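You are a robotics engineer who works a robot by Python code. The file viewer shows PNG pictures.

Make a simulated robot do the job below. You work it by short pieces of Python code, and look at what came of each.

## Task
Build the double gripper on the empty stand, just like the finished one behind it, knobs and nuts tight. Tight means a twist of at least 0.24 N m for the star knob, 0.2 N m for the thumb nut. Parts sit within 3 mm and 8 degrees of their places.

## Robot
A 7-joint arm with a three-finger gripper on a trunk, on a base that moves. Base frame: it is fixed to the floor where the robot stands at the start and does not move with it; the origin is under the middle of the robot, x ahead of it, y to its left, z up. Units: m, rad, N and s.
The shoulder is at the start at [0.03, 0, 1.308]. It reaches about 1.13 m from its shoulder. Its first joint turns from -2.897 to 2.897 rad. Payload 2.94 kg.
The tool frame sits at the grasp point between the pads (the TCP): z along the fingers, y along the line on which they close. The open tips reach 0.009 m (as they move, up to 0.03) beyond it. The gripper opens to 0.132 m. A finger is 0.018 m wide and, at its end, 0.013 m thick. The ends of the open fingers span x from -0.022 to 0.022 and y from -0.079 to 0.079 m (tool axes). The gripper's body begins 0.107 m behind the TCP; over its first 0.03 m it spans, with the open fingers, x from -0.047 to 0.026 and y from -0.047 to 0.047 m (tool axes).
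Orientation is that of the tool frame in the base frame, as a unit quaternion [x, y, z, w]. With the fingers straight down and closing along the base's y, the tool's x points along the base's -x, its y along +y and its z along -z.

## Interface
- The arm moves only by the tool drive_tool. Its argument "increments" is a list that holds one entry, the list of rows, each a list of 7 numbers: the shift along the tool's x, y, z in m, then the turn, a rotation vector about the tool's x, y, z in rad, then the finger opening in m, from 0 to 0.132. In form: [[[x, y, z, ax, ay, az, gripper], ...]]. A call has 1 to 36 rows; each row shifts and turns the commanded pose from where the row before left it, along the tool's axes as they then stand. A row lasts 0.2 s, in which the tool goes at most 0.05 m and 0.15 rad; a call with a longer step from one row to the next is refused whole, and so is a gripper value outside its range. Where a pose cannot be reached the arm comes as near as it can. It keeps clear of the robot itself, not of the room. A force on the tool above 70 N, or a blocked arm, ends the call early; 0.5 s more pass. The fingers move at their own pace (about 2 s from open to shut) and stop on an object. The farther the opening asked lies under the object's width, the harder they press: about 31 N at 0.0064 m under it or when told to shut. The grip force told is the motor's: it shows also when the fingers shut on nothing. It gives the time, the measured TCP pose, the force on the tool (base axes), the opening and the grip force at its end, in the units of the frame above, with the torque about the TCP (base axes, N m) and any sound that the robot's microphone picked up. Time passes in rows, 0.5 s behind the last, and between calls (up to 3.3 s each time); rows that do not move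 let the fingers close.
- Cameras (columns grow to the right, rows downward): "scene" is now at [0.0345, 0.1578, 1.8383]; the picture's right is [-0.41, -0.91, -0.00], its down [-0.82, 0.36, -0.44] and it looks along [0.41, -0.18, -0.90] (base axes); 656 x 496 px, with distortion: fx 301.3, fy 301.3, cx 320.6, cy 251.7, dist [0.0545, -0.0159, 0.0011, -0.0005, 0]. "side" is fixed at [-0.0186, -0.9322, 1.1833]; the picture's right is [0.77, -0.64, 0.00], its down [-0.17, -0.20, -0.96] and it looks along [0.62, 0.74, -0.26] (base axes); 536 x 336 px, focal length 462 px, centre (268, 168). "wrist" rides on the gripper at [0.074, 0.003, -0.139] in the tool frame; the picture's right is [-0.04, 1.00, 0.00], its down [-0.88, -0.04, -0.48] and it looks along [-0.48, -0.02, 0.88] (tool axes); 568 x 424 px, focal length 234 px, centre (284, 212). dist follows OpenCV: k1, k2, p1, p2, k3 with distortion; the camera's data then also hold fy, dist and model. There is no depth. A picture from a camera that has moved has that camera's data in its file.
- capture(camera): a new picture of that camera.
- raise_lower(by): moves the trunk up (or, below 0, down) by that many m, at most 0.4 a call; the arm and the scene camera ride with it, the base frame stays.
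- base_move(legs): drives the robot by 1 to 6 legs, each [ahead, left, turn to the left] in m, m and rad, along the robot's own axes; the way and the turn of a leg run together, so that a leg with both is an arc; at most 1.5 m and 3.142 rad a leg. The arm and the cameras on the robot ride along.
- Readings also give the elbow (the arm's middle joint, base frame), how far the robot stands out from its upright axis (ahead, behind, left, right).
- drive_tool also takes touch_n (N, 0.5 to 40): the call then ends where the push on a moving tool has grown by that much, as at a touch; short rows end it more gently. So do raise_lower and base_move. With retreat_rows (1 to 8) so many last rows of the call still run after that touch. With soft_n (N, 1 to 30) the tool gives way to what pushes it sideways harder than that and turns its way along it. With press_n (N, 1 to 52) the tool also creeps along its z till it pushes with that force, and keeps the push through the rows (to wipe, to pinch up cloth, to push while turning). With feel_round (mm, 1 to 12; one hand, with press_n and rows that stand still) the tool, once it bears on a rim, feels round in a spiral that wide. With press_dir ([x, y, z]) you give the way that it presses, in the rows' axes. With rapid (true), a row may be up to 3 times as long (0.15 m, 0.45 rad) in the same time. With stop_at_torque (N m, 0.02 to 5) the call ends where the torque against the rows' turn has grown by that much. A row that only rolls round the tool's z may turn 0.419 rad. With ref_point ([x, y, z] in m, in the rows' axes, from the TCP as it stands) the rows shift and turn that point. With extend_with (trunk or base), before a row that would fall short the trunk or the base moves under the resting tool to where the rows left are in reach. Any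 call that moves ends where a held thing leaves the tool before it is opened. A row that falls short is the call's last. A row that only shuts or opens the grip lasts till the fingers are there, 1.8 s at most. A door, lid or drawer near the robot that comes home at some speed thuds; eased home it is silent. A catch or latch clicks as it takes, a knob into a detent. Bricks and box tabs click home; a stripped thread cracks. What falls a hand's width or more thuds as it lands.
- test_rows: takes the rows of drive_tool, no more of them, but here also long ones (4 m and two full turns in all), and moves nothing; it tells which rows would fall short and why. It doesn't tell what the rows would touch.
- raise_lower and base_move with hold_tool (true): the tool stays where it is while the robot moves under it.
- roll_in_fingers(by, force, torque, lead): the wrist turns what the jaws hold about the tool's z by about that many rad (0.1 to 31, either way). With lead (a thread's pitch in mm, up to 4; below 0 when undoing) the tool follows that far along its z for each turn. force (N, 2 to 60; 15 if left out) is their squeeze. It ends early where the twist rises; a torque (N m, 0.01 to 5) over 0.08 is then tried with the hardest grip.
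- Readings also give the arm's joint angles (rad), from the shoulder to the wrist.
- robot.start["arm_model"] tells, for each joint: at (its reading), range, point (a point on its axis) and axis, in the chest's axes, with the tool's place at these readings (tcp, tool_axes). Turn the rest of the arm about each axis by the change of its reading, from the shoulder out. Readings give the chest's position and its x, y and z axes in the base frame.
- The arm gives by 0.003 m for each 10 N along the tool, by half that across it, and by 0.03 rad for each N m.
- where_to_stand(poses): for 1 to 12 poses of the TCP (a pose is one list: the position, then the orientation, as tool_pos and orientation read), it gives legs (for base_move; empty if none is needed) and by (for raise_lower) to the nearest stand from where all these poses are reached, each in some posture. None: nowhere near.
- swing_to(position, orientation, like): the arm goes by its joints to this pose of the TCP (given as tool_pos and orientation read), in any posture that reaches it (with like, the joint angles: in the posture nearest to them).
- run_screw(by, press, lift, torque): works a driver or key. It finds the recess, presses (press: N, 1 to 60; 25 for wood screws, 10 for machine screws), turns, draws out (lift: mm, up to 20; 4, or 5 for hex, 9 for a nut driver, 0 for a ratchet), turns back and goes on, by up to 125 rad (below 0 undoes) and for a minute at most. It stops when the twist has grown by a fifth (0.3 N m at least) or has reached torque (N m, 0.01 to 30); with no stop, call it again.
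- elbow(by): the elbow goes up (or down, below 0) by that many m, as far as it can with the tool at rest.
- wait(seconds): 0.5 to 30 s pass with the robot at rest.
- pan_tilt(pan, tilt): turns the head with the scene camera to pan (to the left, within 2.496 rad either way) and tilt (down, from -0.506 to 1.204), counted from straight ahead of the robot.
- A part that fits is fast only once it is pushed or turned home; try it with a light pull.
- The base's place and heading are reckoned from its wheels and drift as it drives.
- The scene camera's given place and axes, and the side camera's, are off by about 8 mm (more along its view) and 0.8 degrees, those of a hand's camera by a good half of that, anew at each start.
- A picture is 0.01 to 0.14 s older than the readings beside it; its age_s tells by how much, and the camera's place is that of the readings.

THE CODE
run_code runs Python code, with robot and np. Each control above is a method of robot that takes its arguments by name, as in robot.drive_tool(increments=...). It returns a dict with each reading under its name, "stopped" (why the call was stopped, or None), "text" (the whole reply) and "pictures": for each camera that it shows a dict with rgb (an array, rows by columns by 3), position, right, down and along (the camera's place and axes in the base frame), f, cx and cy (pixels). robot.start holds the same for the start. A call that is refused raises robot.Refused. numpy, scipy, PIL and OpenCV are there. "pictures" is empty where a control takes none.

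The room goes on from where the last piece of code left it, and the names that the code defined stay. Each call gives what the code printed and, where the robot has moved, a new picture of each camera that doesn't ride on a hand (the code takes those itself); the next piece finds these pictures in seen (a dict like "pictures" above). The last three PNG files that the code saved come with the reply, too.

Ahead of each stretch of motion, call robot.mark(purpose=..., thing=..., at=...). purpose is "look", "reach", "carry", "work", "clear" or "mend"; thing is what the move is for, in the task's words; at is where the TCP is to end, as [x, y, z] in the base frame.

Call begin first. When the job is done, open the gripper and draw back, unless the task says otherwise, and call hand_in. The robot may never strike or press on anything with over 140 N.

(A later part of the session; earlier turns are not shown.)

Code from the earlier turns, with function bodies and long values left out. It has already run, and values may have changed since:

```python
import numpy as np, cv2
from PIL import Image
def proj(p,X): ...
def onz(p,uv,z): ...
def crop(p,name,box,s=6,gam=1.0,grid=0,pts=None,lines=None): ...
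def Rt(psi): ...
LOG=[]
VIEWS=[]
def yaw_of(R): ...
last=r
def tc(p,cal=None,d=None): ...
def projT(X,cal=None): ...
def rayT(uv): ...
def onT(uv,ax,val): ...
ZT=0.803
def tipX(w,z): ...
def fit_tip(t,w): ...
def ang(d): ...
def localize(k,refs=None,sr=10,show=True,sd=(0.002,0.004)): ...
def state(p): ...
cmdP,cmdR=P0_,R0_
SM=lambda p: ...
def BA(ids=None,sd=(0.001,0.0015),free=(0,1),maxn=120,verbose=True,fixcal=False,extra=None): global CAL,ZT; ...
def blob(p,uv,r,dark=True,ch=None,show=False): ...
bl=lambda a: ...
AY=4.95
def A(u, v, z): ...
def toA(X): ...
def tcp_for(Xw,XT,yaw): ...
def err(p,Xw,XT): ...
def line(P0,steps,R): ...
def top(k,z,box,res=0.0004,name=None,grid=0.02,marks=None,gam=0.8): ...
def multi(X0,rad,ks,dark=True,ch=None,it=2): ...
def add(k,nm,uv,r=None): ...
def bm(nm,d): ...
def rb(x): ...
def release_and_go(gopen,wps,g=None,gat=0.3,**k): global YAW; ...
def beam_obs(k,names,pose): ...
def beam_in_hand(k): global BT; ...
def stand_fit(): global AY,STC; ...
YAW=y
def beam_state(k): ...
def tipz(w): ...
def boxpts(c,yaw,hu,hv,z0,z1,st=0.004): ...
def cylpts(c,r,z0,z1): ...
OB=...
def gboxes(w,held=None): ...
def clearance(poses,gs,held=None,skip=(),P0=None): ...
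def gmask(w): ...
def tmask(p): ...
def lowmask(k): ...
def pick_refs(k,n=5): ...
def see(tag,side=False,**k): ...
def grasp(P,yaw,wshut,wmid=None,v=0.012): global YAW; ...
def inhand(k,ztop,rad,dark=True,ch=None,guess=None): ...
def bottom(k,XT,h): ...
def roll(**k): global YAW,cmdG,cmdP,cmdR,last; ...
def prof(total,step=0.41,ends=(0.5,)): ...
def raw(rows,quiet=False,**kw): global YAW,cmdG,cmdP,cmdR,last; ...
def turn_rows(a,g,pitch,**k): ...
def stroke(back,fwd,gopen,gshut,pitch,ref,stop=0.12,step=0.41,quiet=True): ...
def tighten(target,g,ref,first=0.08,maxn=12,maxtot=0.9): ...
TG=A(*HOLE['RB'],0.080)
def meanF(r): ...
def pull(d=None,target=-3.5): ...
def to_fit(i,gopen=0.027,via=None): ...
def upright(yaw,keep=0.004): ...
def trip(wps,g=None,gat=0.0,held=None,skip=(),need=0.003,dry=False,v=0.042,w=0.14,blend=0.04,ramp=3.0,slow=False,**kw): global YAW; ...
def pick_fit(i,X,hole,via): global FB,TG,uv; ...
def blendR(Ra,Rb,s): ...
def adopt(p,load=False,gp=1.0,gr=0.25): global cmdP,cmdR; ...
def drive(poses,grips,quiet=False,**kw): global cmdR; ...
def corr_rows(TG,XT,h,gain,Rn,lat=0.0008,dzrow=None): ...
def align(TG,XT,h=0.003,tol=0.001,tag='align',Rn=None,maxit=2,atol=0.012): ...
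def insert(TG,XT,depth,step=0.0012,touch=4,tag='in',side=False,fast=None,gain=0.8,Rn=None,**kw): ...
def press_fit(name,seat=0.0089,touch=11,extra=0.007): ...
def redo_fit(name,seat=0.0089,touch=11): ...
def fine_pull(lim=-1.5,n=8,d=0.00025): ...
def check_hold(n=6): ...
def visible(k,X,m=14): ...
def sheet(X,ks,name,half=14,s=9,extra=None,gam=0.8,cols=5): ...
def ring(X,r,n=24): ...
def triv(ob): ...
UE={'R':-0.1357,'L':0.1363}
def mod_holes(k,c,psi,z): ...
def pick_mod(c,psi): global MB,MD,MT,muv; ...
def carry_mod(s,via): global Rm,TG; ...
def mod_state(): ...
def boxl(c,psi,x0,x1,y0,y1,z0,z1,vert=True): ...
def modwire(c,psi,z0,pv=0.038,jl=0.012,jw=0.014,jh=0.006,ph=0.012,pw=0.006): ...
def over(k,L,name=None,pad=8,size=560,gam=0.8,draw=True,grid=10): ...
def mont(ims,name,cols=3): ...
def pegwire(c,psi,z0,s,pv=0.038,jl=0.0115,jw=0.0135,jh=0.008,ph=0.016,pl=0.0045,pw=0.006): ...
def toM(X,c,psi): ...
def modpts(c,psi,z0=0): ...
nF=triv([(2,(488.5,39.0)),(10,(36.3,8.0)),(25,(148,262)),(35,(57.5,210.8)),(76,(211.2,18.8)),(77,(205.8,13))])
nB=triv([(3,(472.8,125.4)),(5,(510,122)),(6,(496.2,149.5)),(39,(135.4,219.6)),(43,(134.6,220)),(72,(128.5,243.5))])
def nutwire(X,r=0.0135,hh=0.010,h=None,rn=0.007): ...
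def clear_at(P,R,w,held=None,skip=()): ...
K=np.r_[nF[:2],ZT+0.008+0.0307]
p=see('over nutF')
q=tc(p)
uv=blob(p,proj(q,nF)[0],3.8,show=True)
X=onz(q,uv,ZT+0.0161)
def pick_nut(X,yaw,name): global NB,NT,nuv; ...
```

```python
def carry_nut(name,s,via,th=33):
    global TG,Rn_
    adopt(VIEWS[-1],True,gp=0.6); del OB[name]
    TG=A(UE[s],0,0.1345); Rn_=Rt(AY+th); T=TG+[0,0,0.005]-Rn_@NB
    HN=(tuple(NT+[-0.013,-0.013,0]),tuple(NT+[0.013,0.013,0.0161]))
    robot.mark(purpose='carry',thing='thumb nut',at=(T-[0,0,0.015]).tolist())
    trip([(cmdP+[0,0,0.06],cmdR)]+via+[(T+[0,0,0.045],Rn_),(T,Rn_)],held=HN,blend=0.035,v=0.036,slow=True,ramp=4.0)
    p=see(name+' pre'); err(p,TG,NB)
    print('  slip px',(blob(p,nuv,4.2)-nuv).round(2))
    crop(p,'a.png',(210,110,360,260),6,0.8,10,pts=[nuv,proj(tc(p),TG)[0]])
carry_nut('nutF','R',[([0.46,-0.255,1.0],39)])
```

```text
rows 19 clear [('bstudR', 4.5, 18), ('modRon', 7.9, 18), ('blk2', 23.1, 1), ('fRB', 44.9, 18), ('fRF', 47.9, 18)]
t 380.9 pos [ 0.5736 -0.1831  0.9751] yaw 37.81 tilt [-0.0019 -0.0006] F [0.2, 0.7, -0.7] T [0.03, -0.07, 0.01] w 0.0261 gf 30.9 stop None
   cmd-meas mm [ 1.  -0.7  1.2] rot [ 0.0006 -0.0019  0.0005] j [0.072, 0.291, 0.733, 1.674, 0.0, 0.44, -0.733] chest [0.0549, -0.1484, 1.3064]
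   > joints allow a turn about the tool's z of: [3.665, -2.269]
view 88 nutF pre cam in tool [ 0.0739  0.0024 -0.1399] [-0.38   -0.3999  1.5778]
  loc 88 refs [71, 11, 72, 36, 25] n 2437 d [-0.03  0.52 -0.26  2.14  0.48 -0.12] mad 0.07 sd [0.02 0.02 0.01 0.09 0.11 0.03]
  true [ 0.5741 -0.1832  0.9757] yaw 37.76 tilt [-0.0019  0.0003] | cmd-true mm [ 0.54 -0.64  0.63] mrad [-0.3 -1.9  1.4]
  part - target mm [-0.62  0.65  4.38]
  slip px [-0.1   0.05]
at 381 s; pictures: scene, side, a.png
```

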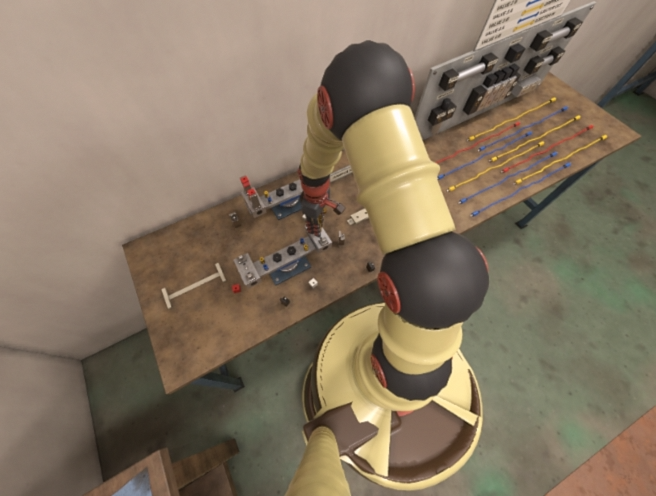

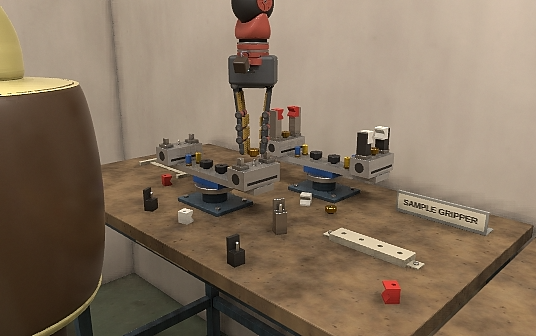

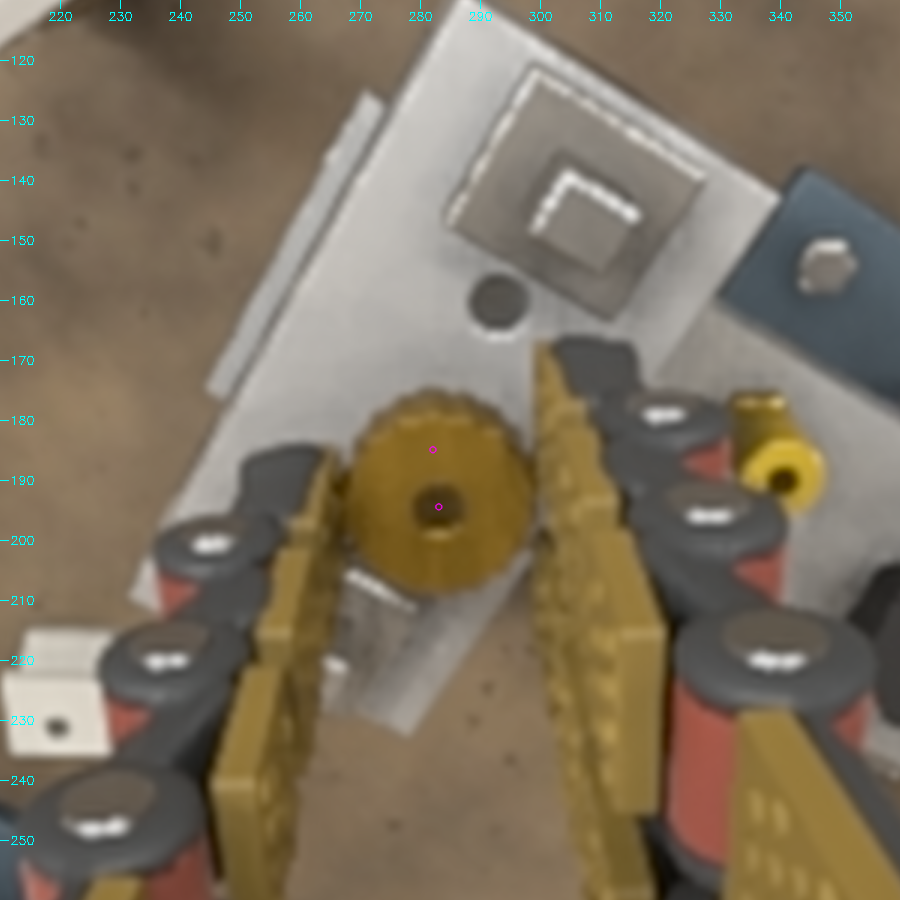

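```python
p,e=insert(TG,NB,0.0125,step=0.0011,touch=4,tag='nutF on',gain=0.7)
print('nut bottom z',toA(tc(p)['P']+tc(p)['R']@NB)*1e3,' slip px',(blob(p,nuv,4.2)-nuv).round(2))
crop(p,'a.png',(210,110,360,260),6,0.8,10,pts=[nuv,proj(tc(p),TG)[0]])
```

```text
t 384.4 pos [ 0.5744 -0.1849  0.9602] yaw 37.81 tilt [-0.0019 -0.0006] F [1.3, -0.9, -2.0] T [-0.02, -0.01, -0.02] w 0.0261 gf 31.4 stop stopped in row 15: the force on the tool changed by as much as was asked; the commanded pose now lies on the row's line, as far along as the tool got
   cmd-meas mm [ 0.1  1.2 -1.9] rot [ 0.0007 -0.0014  0.0002] j [0.073, 0.318, 0.745, 1.66, -0.002, 0.415, -0.733] chest [0.0552, -0.1485, 1.3064]
   > joints allow a turn about the tool's z of: [3.665, -2.269]
   > stopped in row 15: the force on the tool changed by as much as was asked; the commanded pose now lies on the row's line, as far along as the tool got
view 89 nutF on cam in tool [ 0.0732  0.0038 -0.141 ] [-0.381  -0.3995  1.5783]
  loc 89 refs [88, 71, 10, 72, 9] n 3722 d [-0.19 -0.28 -1.16  0.74 -0.35  0.15] mad 0.07 sd [0.02 0.01 0.01 0.06 0.08 0.02]
  true [ 0.5744 -0.1842  0.961 ] yaw 37.76 tilt [-0.0014 -0.0001] | cmd-true mm [-0.01 -0.73 -0.8 ] mrad [ 0.  -0.7  1. ]
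  part - target mm [ -0.3   -0.33 -10.29]
nut bottom z [-136.00735444   -0.32274866  124.20711299]  slip px [ 0.01 -0.03]
at 384 s; pictures: scene, side, a.png
```

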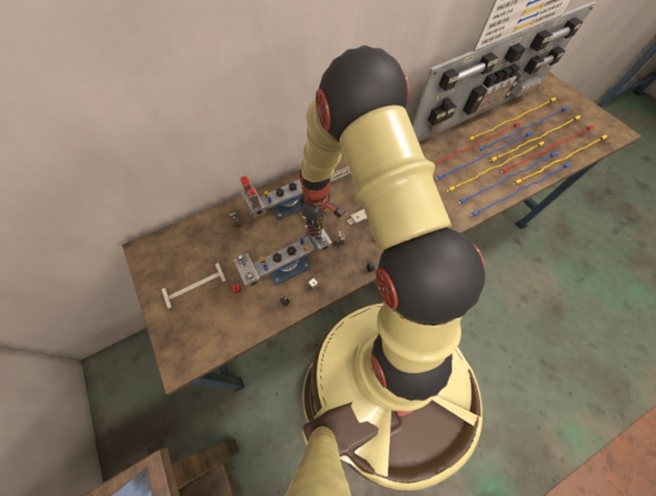

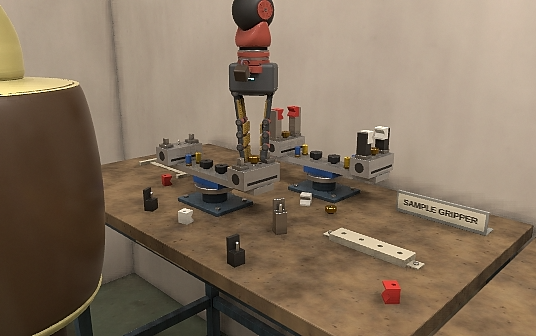

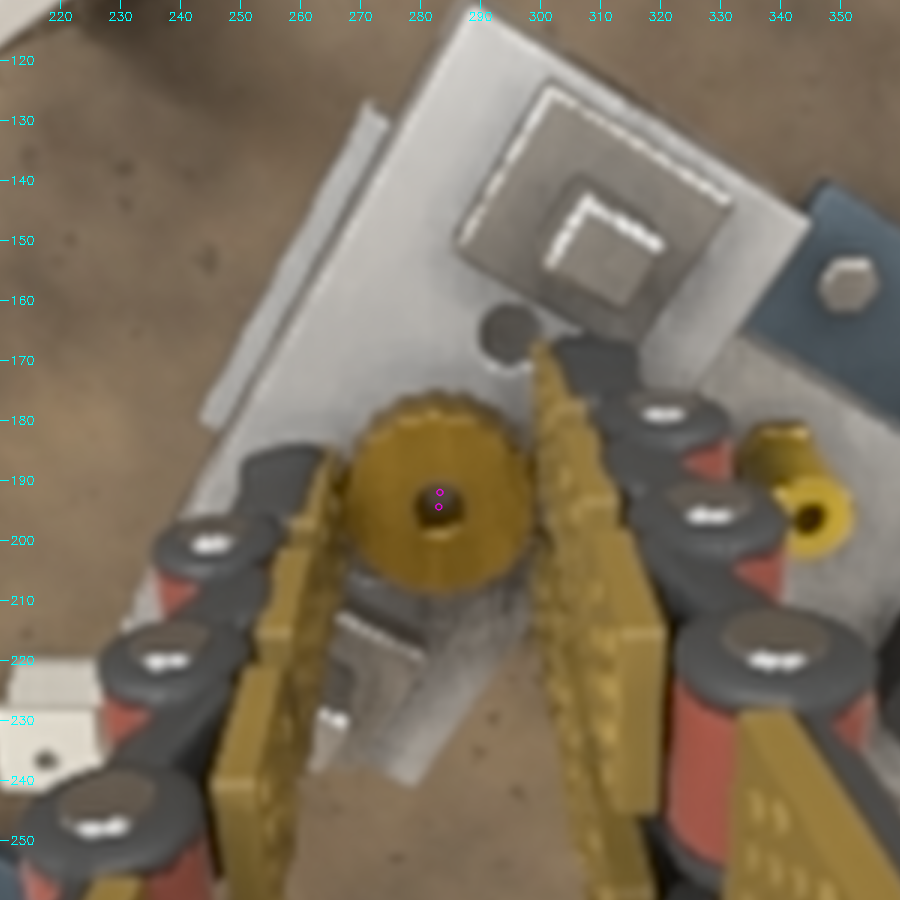

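```python
def nut_state(s,tag,quiet=True):
    import io,contextlib
    with contextlib.redirect_stdout(io.StringIO()): p=see(tag)
    q=tc(p); S=NS[s]; 
    # nut top: on the stud's axis, height from the hole's place in the picture
    zs=np.arange(0.130,0.146,0.0001); X0=np.r_[S[:2],ZT+0.138]; uv=blob(p,proj(q,X0)[0],4.2)
    U=proj(q,np.c_[np.tile(S[:2],(len(zs),1)),ZT+zs]); i=np.linalg.norm(U-uv,axis=1).argmin()
    XT=(np.r_[S[:2],ZT+0.134]-q['P'])@q['R']
    print('  %s th %.1f stud in tool'%(tag,yaw_of(q['R'])-AY),(XT[:2]*1e3).round(2),'tips %.1f'%((q['P'][2]-ZT-0.0307)*1e3),'nut top %.1f'%(zs[i]*1e3),'miss px',(uv-U[i]).round(1),'tilt',q['R'][:2,2].round(3))
    return p,XT
NS={'R':A(-0.1359,-0.0001,0),'L':A(UE['L'],0,0)}
robot.mark(purpose='work',thing='thumb nut',at=(cmdP-[0,0,0.003]).tolist())
rows=[[0,0,0.0007,0,0,0,0.012]]+turn_rows(1.03,0.012,0.001,step=0.26)
r=raw(rows,stop_at_torque=0.12,ref_point=[float(x) for x in NT]); TURN=1.03
p,XT=nut_state('R','nutF s0'); crop(p,'a.png',(210,110,360,260),6,0.8,10)
```

```text
t 386.0 pos [ 0.5749 -0.1885  0.9602] yaw -21.09 tilt [0.0004 0.002 ] F [-0.5, 2.4, -1.4] T [0.1, 0.01, 0.01] w 0.0261 gf 30.8 stop None
   cmd-meas mm [0. 0. 0.] rot [0. 0. 0.] j [0.08, 0.321, 0.745, 1.655, 0.003, 0.419, 0.283] chest [0.0553, -0.1476, 1.3074]
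   > joints allow a turn about the tool's z of: [2.618, -3.142]
  nutF s0 th -26.0 stud in tool [ 2.49 -0.22] tips 132.0 nut top 139.3 miss px [0.1 0. ] tilt [-0. -0.]
at 386 s; pictures: scene, side, a.png
```

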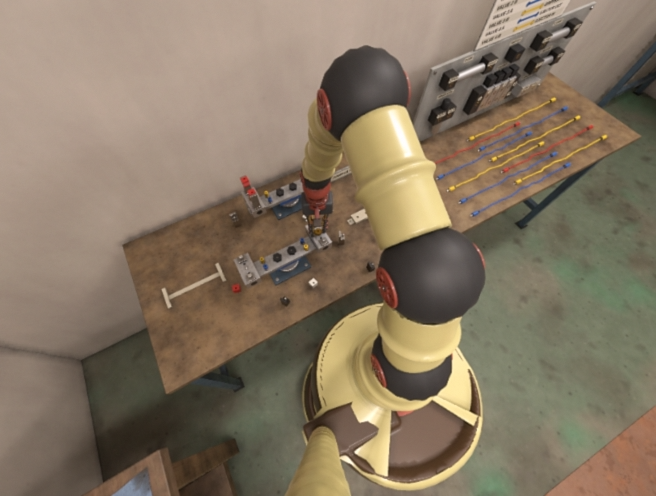

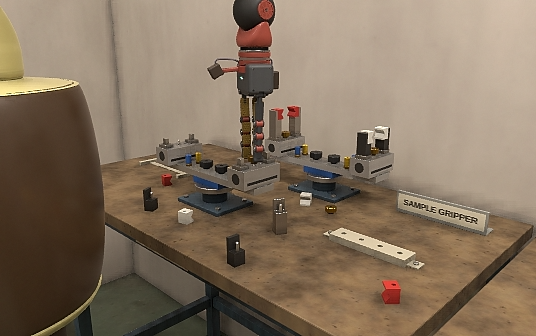

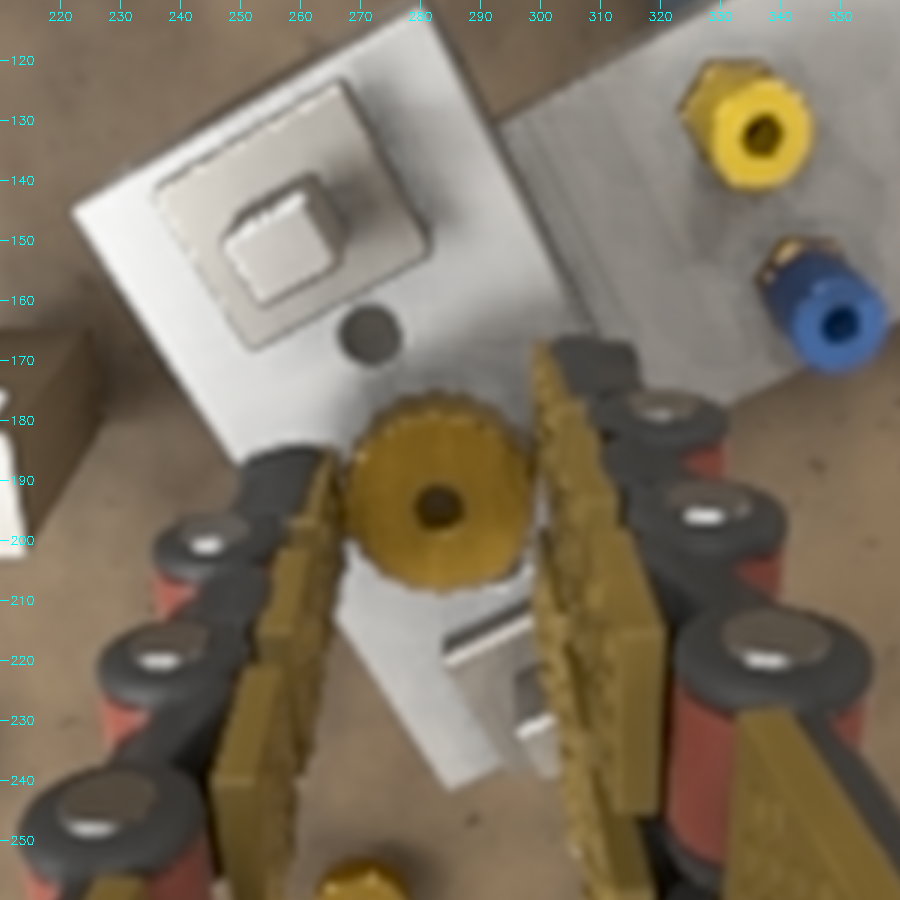

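```python
GO,GS=0.032,0.018
def nut_rows(s,n,th=32.0,tips=0.1303,step=0.41,fwd=None,gain=0.85):
    q=tc(VIEWS[-1]); P0=q['P']-np.array(last['wrist_force'])*[0.00015,0.00015,0.0003]; R=q['R']
    XT=(np.r_[NS[s][:2],ZT+0.134]-P0)@R
    sh=gain*np.array([XT[0],XT[1]-0.0002,P0[2]-ZT-0.0307-tips]); sh[abs(sh)<0.0003]=0
    back=np.radians(th-(yaw_of(R)-AY)); a=np.radians(2*th)
    rows=[[0,0,0,0,0,0,GO],[*sh,0,0,-0.14,GO]]
    rest=back-0.14; m=int(np.ceil((rest-0.17)/0.41)); rows+=[[0,0,0,0,0,-(rest-0.17)/m,GO]]*m+[[0,0,0,0,0,-0.17,GO]]
    for i in range(n):
        if i: rows+=[[0,0,0,0,0,0,GO]]+[[0,0,-0.001*d/(2*np.pi),0,0,-d,GO] for d in prof(a)]
        rows+=[[0,0,0,0,0,0,GS]]+turn_rows(a if fwd is None else fwd,GS,0.001,step=step)
    assert len(rows)<=36,len(rows)
    return rows,n*(a if fwd is None else fwd)
def nut_go(s,n,stop=0.12,**k):
    global TURN
    rows,a=nut_rows(s,n,**k); r=raw(rows,quiet=True,stop_at_torque=stop); TURN+=a
    print('t',r['t'],'turn %.1f'%TURN,'F',r['wrist_force'],'T',r['wrist_torque'],'w',r['gripper_width'],r['gripper_force'],r['stopped'],[l for l in r['text'].split('\n') if 'sound' in l or 'heard' in l])
    p,XT=nut_state(s,'nut%s %.1f'%(s,TURN)); return r
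print(np.round(nut_rows('R',1)[0],4))
r=nut_go('R',1); crop(VIEWS[-1],'a.png',(210,110,360,260),6,0.8,10)
```

```text
[[ 0.      0.      0.      0.      0.      0.      0.032 ]
 [ 0.0023  0.      0.0018  0.      0.     -0.14    0.032 ]
 [ 0.      0.      0.      0.      0.     -0.3508  0.032 ]
 [ 0.      0.      0.      0.      0.     -0.3508  0.032 ]
 [ 0.      0.      0.      0.      0.     -0.17    0.032 ]
 [ 0.      0.      0.      0.      0.      0.      0.018 ]
 [ 0.      0.      0.      0.      0.      0.1862  0.018 ]
 [ 0.      0.      0.0001  0.      0.      0.3723  0.018 ]
 [ 0.      0.      0.0001  0.      0.      0.3723  0.018 ]
 [ 0.      0.      0.      0.      0.      0.1862  0.018 ]]
t 390.3 turn 2.1 F [-3.3, -1.1, 1.4] T [0.0, 0.01, 0.03] w 0.0245 29.7 None []
  nutR 2.1 th -32.3 stud in tool [0.56 0.38] tips 129.6 nut top 139.1 miss px [ 0.2 -0. ] tilt [-0.001 -0.001]
at 390 s; pictures: scene, side, a.png
```

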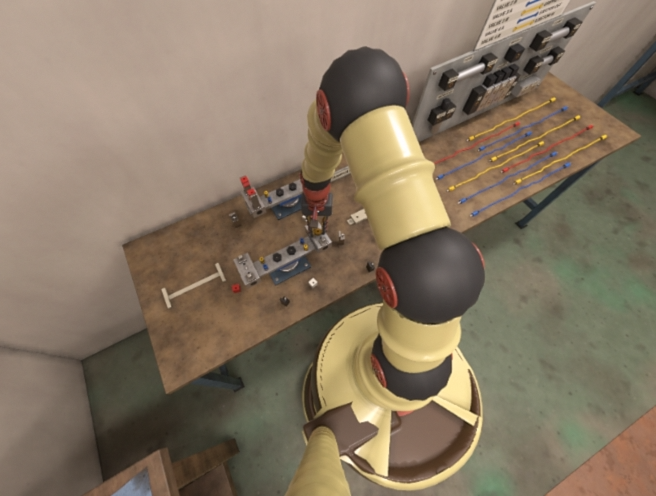

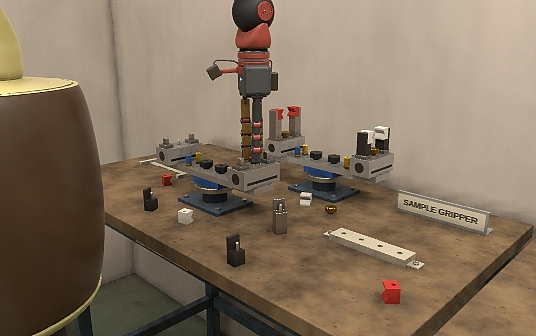

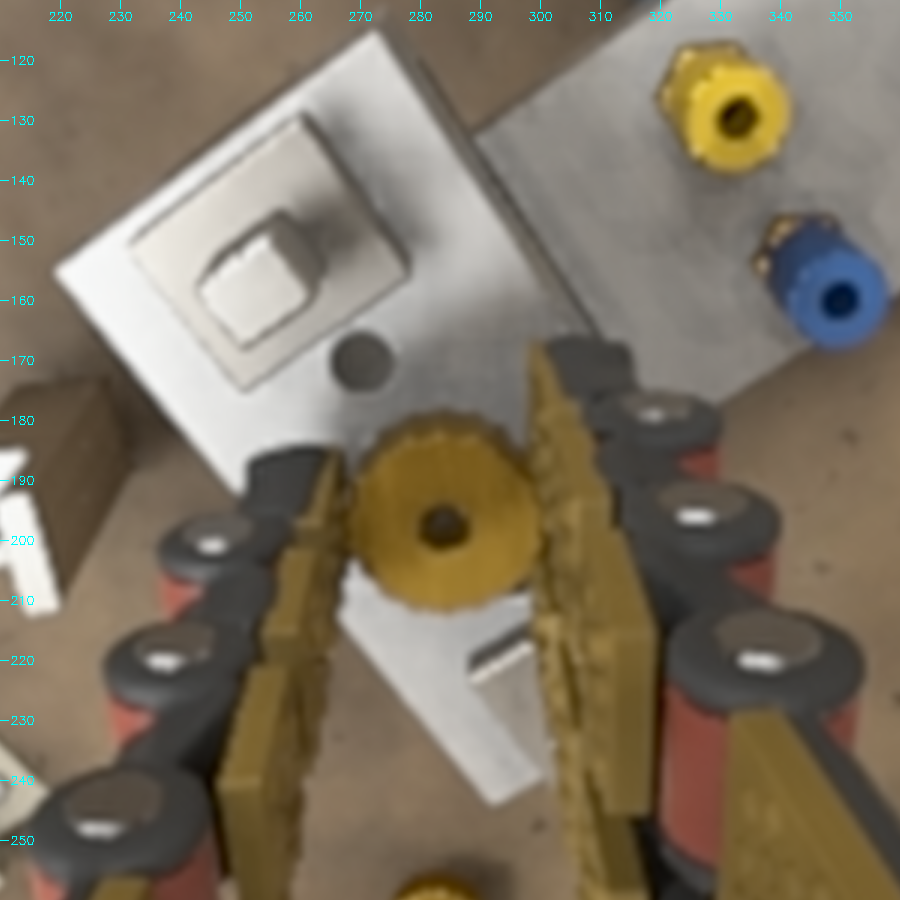

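```python
for i in range(4):
    r=nut_go('R',2,tips=0.1305)
    if r['stopped']: break
crop(VIEWS[-1],'a.png',(210,110,360,260),6,0.8,10)
```

```text
t 398.0 turn 4.4 F [-0.8, -2.1, -0.2] T [-0.01, -0.02, 0.05] w 0.0249 29.9 None []
  nutR 4.4 th -31.8 stud in tool [-0.58  0.44] tips 130.7 nut top 138.8 miss px [0.2 0. ] tilt [-0.005  0.001]
t 405.5 turn 6.6 F [-2.8, 0.4, -0.1] T [0.04, 0.08, 0.03] w 0.0244 29.9 None []
  nutR 6.6 th -32.2 stud in tool [-0.05  0.3 ] tips 130.1 nut top 138.4 miss px [0.2 0. ] tilt [ 0.001 -0.001]
t 413.0 turn 8.8 F [-3.9, 0.2, 1.2] T [0.0, 0.11, 0.03] w 0.0244 29.7 None []
  nutR 8.8 th -31.9 stud in tool [-0.5  -0.07] tips 130.7 nut top 137.7 miss px [0.3 0. ] tilt [-0.004  0.   ]
t 420.2 turn 11.1 F [-2.8, 2.2, 0.1] T [0.13, 0.14, 0.05] w 0.0244 29.9 None []
  nutR 11.1 th -32.3 stud in tool [-0.6  -0.36] tips 129.8 nut top 137.3 miss px [0.3 0. ] tilt [-0.003 -0.   ]
at 420 s; pictures: scene, side, a.png
```

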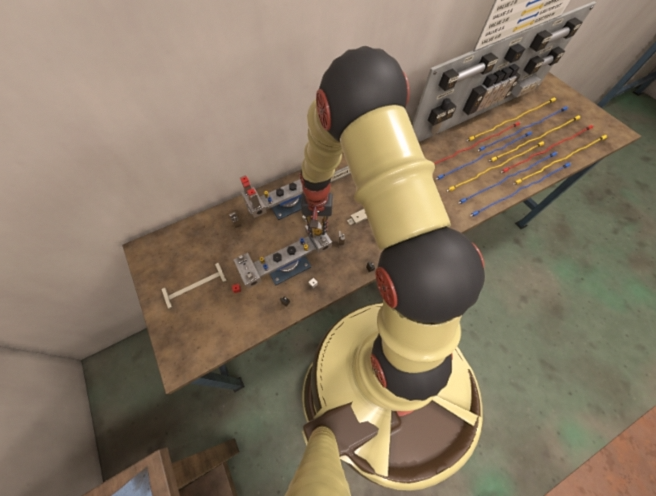

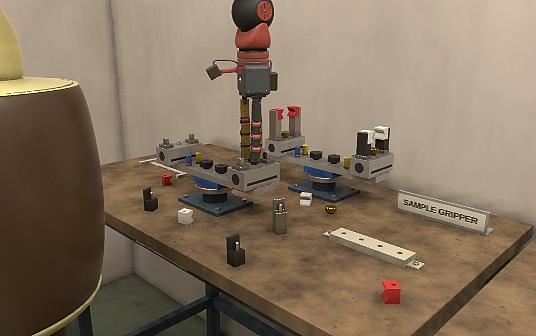

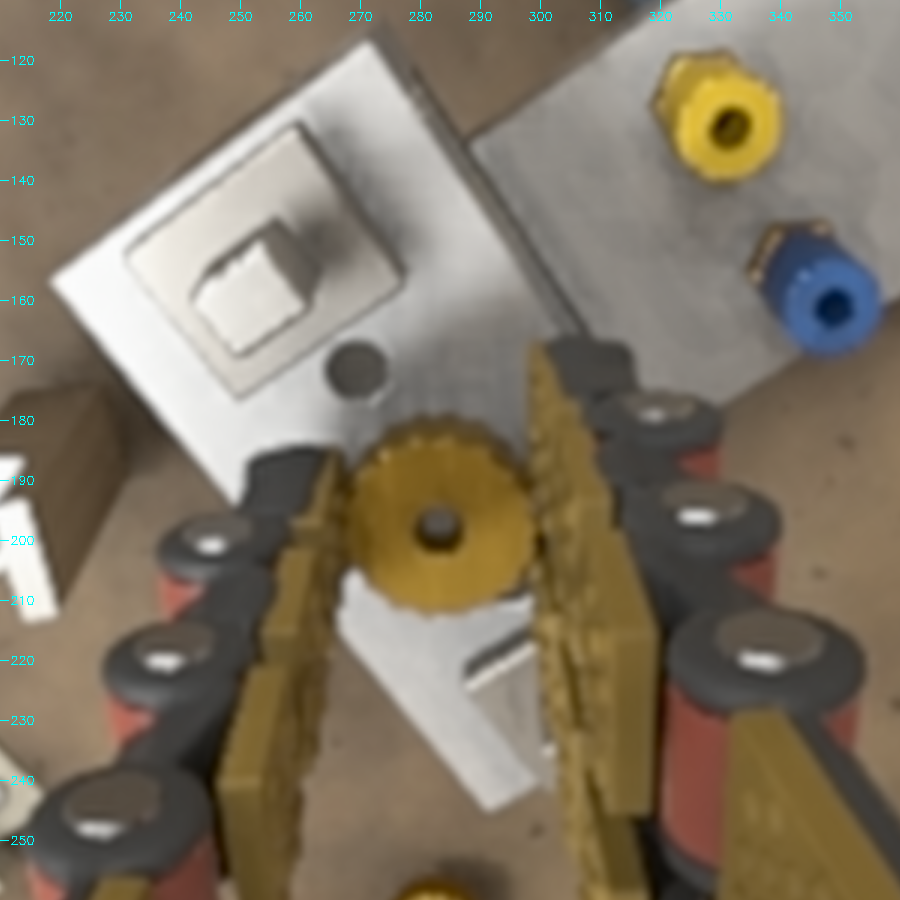

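```python
for i in range(3):
    r=nut_go('R',2,tips=0.1303)
    if r['stopped']: break
crop(VIEWS[-1],'a.png',(210,110,360,260),6,0.8,10)
```

```text
t 427.7 turn 13.3 F [0.6, 3.1, -0.2] T [0.05, -0.02, 0.0] w 0.0244 27.7 None []
  nutR 13.3 th -32.0 stud in tool [-0.55 -0.32] tips 130.7 nut top 137.2 miss px [ 0.3 -0. ] tilt [-0.002  0.002]
t 434.9 turn 15.6 F [-0.4, 2.7, 0.0] T [0.04, -0.01, 0.08] w 0.0244 27.4 None []
  nutR 15.6 th -31.7 stud in tool [-0.03 -0.34] tips 129.4 nut top 136.6 miss px [ 0.3 -0. ] tilt [-0.001 -0.   ]
t 442.8 turn 17.8 F [1.5, -0.5, -1.9] T [0.0, -0.03, 0.0] w 0.0244 29.4 None []
  nutR 17.8 th -32.0 stud in tool [0.38 0.14] tips 130.0 nut top 136.3 miss px [0.5 0. ] tilt [0.    0.001]
at 443 s; pictures: scene, side, a.png
```

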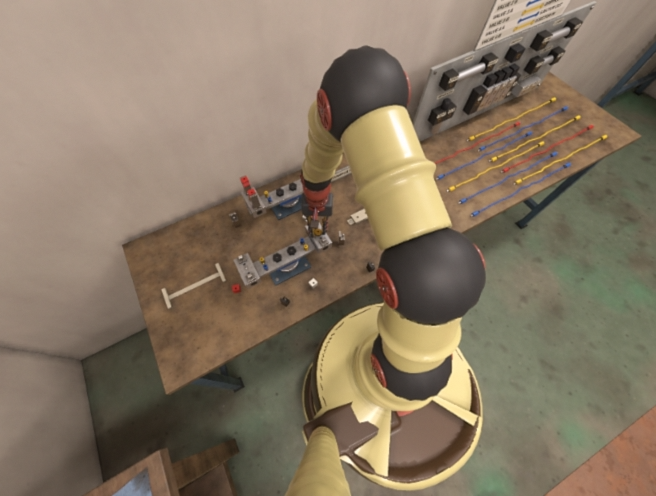

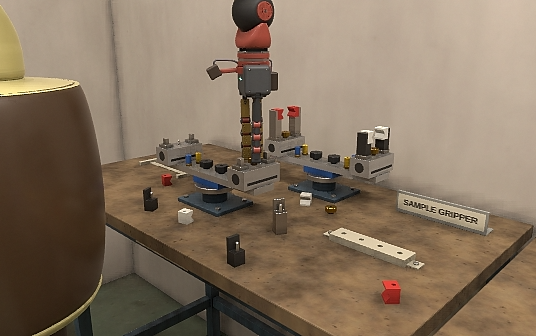

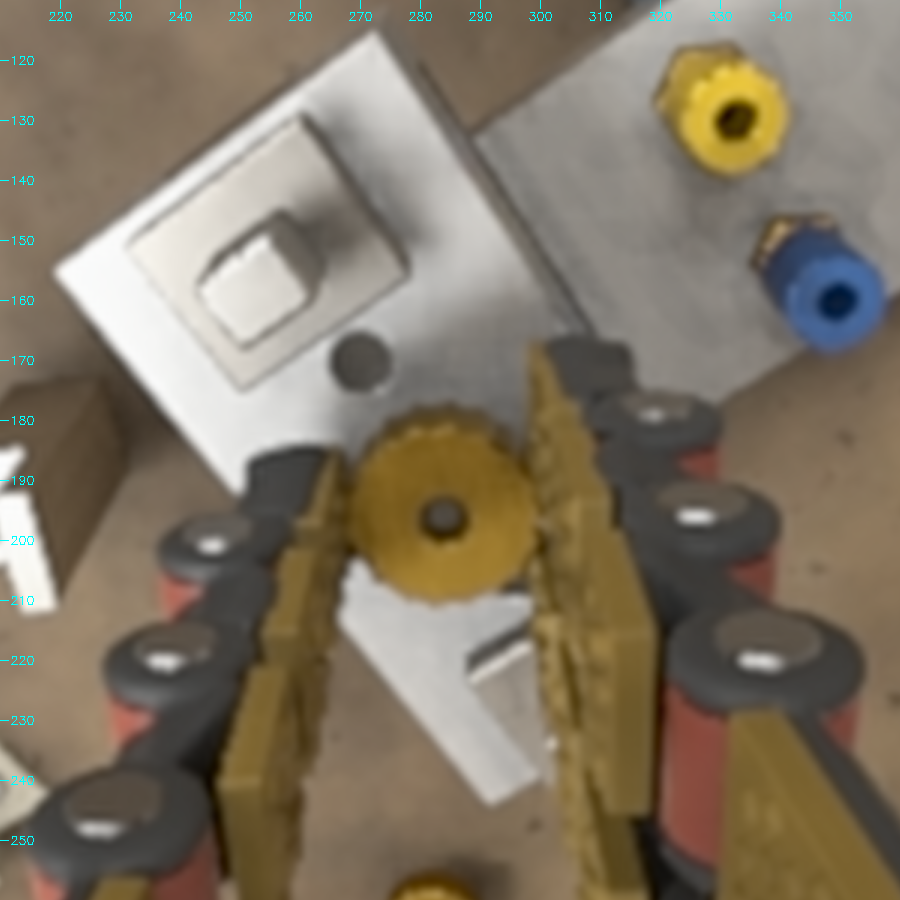

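```python
for i in range(2):
    r=nut_go('R',2,tips=0.1300,stop=0.1)
    if r['stopped']: break
if not r['stopped']:
    GS=0.012
    for i in range(5):
        r=nut_go('R',1,tips=0.1298,stop=0.1,step=0.14)
        if r['stopped'] or r['wrist_torque'][2]>0.12: break
crop(VIEWS[-1],'a.png',(210,110,360,260),6,0.8,10); print(last['text'])
```

```text
t 450.9 turn 20.0 F [-2.9, -0.3, -0.7] T [-0.03, 0.17, 0.01] w 0.0248 29.2 None []
  nutR 20.0 th -32.3 stud in tool [-0.07  0.46] tips 129.5 nut top 136.1 miss px [ 0.3 -0. ] tilt [-0.002  0.004]
t 458.6 turn 22.3 F [-3.1, 2.5, 2.3] T [-0.06, 0.12, 0.0] w 0.0248 28.9 None []
  nutR 22.3 th -31.9 stud in tool [-0.57  0.46] tips 129.6 nut top 135.3 miss px [0.2 0. ] tilt [-0.005  0.004]
t 464.2 turn 23.4 F [1.1, 0.5, 0.9] T [0.05, -0.04, 0.0] w 0.0243 30.9 None []
  nutR 23.4 th -31.7 stud in tool [0.37 0.2 ] tips 130.5 nut top 135.6 miss px [ 0.4 -0. ] tilt [0.002 0.002]
t 469.0 turn 24.5 F [-1.9, 1.7, 0.7] T [0.05, 0.07, 0.06] w 0.0243 30.6 None []
  nutR 24.5 th -32.2 stud in tool [-0.63  0.21] tips 131.0 nut top 135.1 miss px [0.4 0. ] tilt [-0.005  0.   ]
t 473.4 turn 25.6 F [0.4, 0.0, 0.5] T [-0.05, 0.02, -0.08] w 0.0243 31.1 stopped in row 13: the torque grew by the amount asked; the commanded pose is now the measured one []
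  nutR 25.6 th -5.1 stud in tool [0.39 0.49] tips 130.6 nut top 135.2 miss px [0.3 0. ] tilt [-0.007 -0.002]
t: 473.4
tool_pos: [0.5727, -0.1874, 0.9596]
orientation: [0.002, 1.0, -0.001, -0.003]
wrist_force: [0.4, 0.0, 0.5]
wrist_torque: [-0.05, 0.02, -0.08]
gripper_width: 0.0243
gripper_force: 31.1
joint angles: [0.077, 0.323, 0.744, 1.66, -0.005, 0.419, -0.07]
elbow: [0.3645, -0.1739, 1.5905]
joints allow a turn about the tool's z of: [2.967, -2.793]
trunk travel left (down, up): [-0.371, 0.169]
robot x, y, heading: [0.05, -0.1489, -0.002]
stands out: [0.58, 0.287, 0.275, 0.27]
chest position: [0.0548, -0.1484, 1.3059]
chest axes: [[1.0, -0.0008, -0.0049], [0.0008, 1.0, -0.0006], [0.0049, 0.0006, 1.0]]
head pan, tilt: [-0.419, 1.107]
stopped in row 13: the torque grew by the amount asked; the commanded pose is now the measured one
at 473 s; pictures: scene, side, a.png
```

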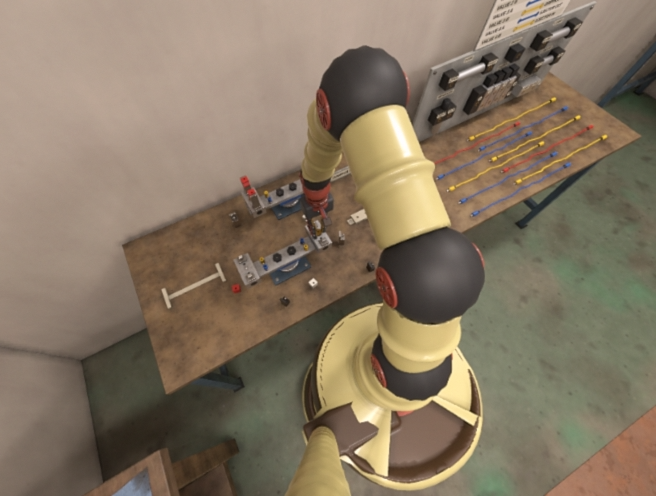

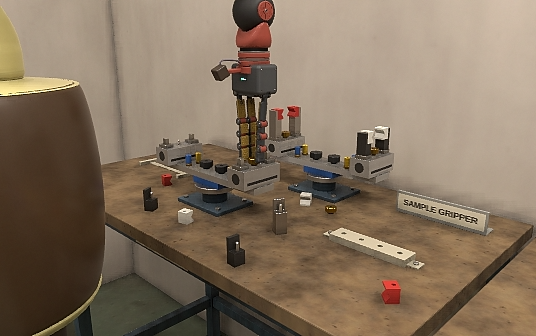

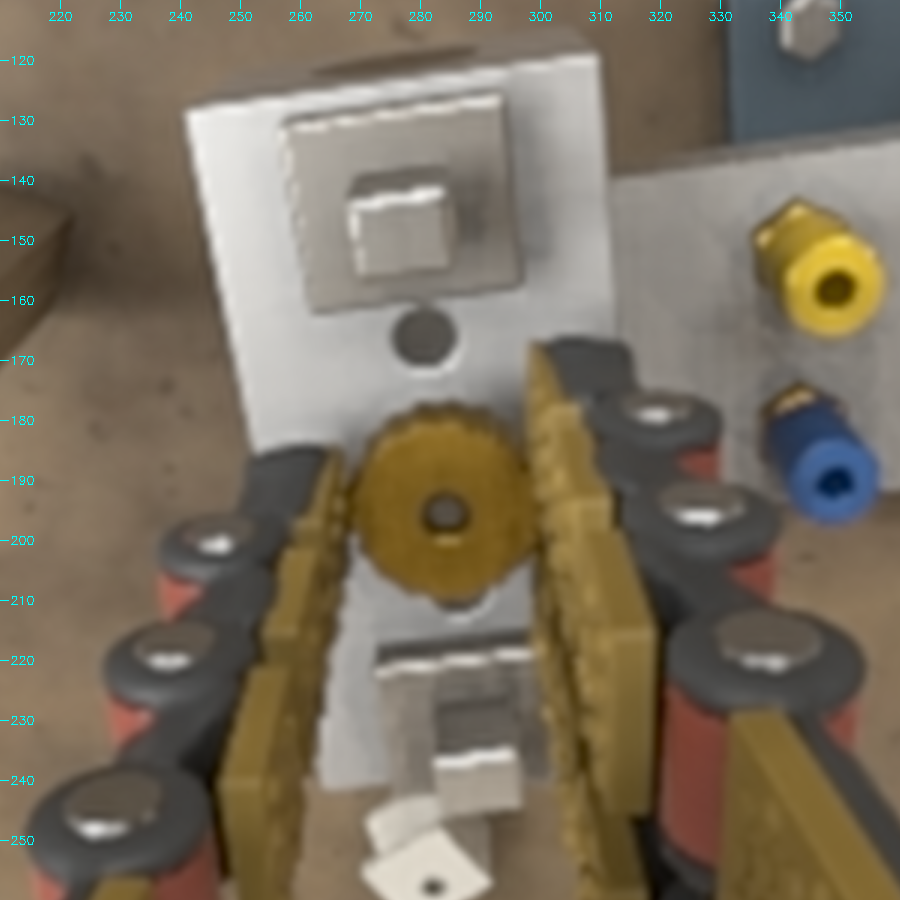

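```python
def tighten2(target,g,room,first=0.08,maxn=10):
    d=first; tot=0; hist=[]
    for i in range(maxn):
        d=min(d,room-tot)
        if d<0.015: print('no room'); return False
        n=max(int(np.ceil(d/0.04)),1)
        r=raw([[0,0,0,0,0,d/n,g]]*n+[[0,0,0,0,0,0,g]]*0,quiet=True,stop_at_torque=0.5); tot+=d; T=r['wrist_torque'][2]; hist.append((tot,T))
        print('turn %.3f th %.2f'%(tot,YAW-AY),'T',r['wrist_torque'],'F',r['wrist_force'],r['gripper_width'],r['stopped'],[l for l in r['text'].split('\n') if 'sound' in l or 'hear' in l])
        if T>=target: return True
        if r['stopped']: return False
        k=(hist[-1][1]-hist[-2][1])/(hist[-1][0]-hist[-2][0]) if i else 2.0
        d=float(np.clip((target+0.02-T)/max(k,0.8),0.025,0.12))
print(tighten2(0.28,0.012,0.47))
p,XT=nut_state('R','nutR tight')
```

```text
turn 0.080 th -9.08 T [0.02, -0.04, 0.19] F [-1.1, 3.0, 0.0] 0.0243 None []
turn 0.135 th -12.18 T [0.06, 0.0, 0.24] F [0.8, 4.3, 1.1] 0.0243 None []
turn 0.201 th -16.20 T [-0.01, 0.04, 0.19] F [-1.5, 0.6, 1.1] 0.0247 None []
turn 0.321 th -23.26 T [0.05, 0.05, 0.19] F [-1.4, 0.5, -0.7] 0.0246 None []
turn 0.441 th -30.13 T [0.04, 0.05, 0.13] F [-2.1, 0.5, 0.7] 0.0246 None []
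turn 0.470 th -31.33 T [0.02, 0.08, 0.14] F [-2.9, 1.0, 0.4] 0.0246 None []
no room
False
  nutR tight th -31.4 stud in tool [-0.6   0.19] tips 130.6 nut top 135.0 miss px [0.3 0. ] tilt [-0.011 -0.003]
at 477 s; pictures: scene, side
```

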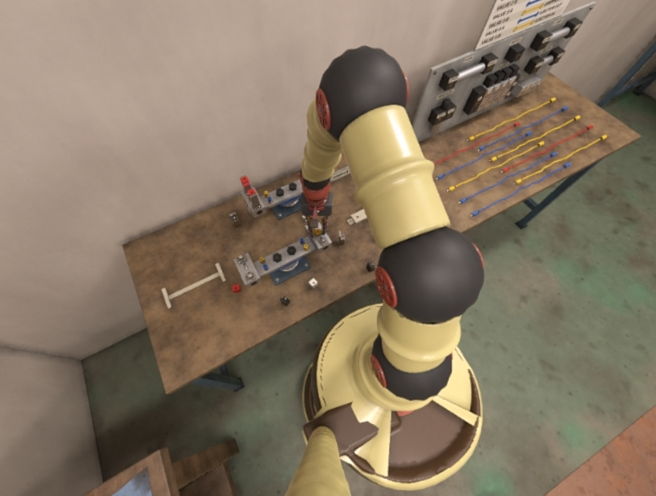

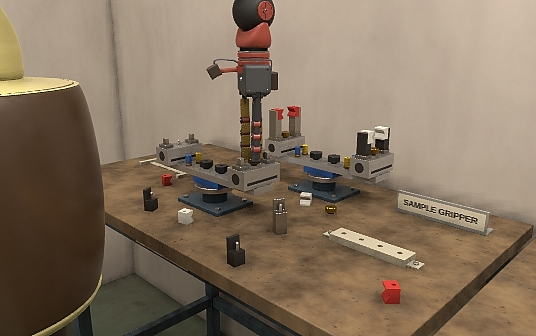

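```python
from scipy.ndimage import map_coordinates
def knurl(k,s,ztop=None,show=None):
    p=VIEWS[k]; q=tc(p); X0=np.r_[NS[s][:2],ZT+0.136]; uv=blob(p,proj(q,X0)[0],4.2); C=onz(q,uv,ZT+0.136)
    ang=np.radians(np.arange(0,360,1.0)); rs=np.arange(0.0105,0.0160,0.0001)
    W=C+rs[:,None,None]*np.stack([np.cos(ang),np.sin(ang),0*ang],1)[None]
    U=proj(q,W.reshape(-1,3)); im=np.stack([map_coordinates(p['f32'][...,c],[U[:,1],U[:,0]],order=3).reshape(len(rs),len(ang)) for c in range(3)],2)
    return im
n=len(VIEWS); print([(i,VIEWS[i]['tag']) for i in range(n-6,n)])
ims=[knurl(k,'R') for k in range(n-5,n)]
o=np.vstack([np.vstack([cv2.resize(np.clip(i,0,255),None,fx=4.5,fy=3,interpolation=cv2.INTER_LINEAR),np.zeros((4,1620,3))]) for i in ims]); o=((o/255)**0.7*255).astype(np.uint8).copy()
for a in range(0,360,10): cv2.line(o,(int(a*4.5),0),(int(a*4.5),8),(0,255,255),1); cv2.putText(o,str(a),(int(a*4.5)-10,20),0,0.35,(0,255,255),1)
Image.fromarray(o).save('a.png')
mont([top(k,ZT+0.136,(NS['R'][0]-0.02,NS['R'][0]+0.02,NS['R'][1]-0.02,NS['R'][1]+0.02),0.00007,grid=0)[:570,:570] for k in range(n-3,n)],'b.png')
```

```text
[(99, 'nutR 20.0'), (100, 'nutR 22.3'), (101, 'nutR 23.4'), (102, 'nutR 24.5'), (103, 'nutR 25.6'), (104, 'nutR tight')]
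at 477 s; pictures: a.png, b.png
```

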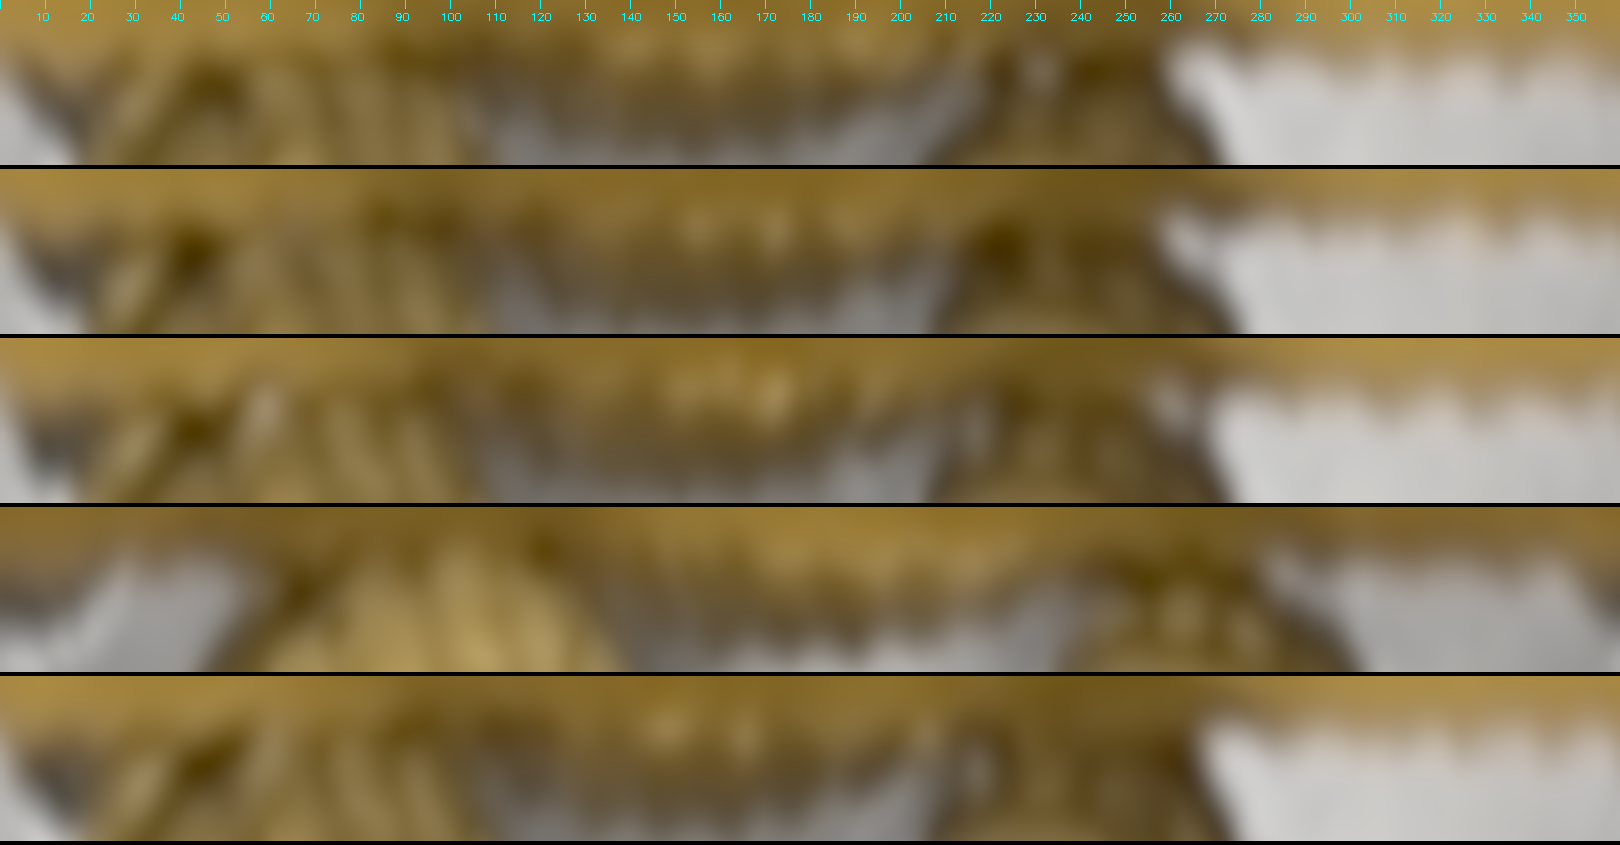

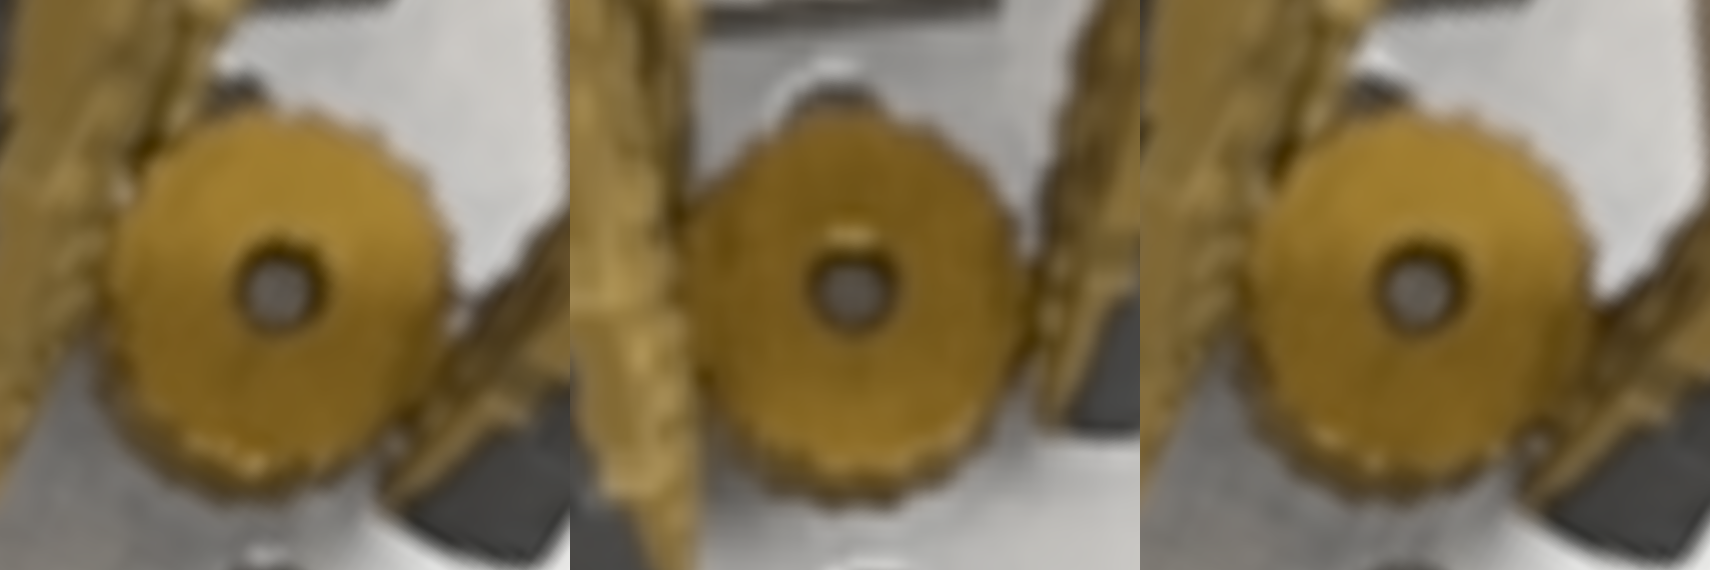

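```python
r=robot.capture(camera='wrist'); print(r.keys()); print(r['text'])
for L_ in LOG[-60:]:
    if 'rows' in L_ and len(L_['rows'])<5: print(len(L_['rows']),np.round(sum(w[5] for w in L_['rows']),3),L_['r']['t'],L_['r']['wrist_torque'],L_['r']['gripper_width'])
print([ (l['r']['t'],l['r']['wrist_torque'][2]) for l in LOG if 'rows' in l and len(l['rows'])<5])
print(LOG[-1]['r']['text'])
```

```text
dict_keys(['stopped', 'text', 'taken', 'pictures'])
taken
2 0.08 474.0 [0.02, -0.04, 0.19] 0.0243
2 0.055 474.6 [0.06, 0.0, 0.24] 0.0243
2 0.066 475.2 [-0.01, 0.04, 0.19] 0.0247
3 0.12 476.1 [0.05, 0.05, 0.19] 0.0246
3 0.12 477.1 [0.04, 0.05, 0.13] 0.0246
1 0.029 477.5 [0.02, 0.08, 0.14] 0.0246
[(212.6, 0.18), (213.3, 0.25), (214.1, 0.33), (474.0, 0.19), (474.6, 0.24), (475.2, 0.19), (476.1, 0.19), (477.1, 0.13), (477.5, 0.14)]
t: 477.5
tool_pos: [0.5723, -0.1865, 0.9586]
orientation: [0.229, 0.973, -0.003, -0.006]
wrist_force: [-2.9, 1.0, 0.4]
wrist_torque: [0.02, 0.08, 0.14]
gripper_width: 0.0246
gripper_force: 30.6
joint angles: [0.077, 0.326, 0.742, 1.658, -0.007, 0.426, 0.393]
elbow: [0.3671, -0.1703, 1.5902]
joints allow a turn about the tool's z of: [2.618, -3.316]
trunk travel left (down, up): [-0.371, 0.169]
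robot x, y, heading: [0.05, -0.1489, -0.002]
stands out: [0.58, 0.287, 0.275, 0.27]
chest position: [0.0536, -0.147, 1.3061]
chest axes: [[1.0, -0.0007, -0.0044], [0.0007, 1.0, -0.0008], [0.0044, 0.0008, 1.0]]
head pan, tilt: [-0.419, 1.107]
at 477 s; pictures: none, as the robot has not moved
```

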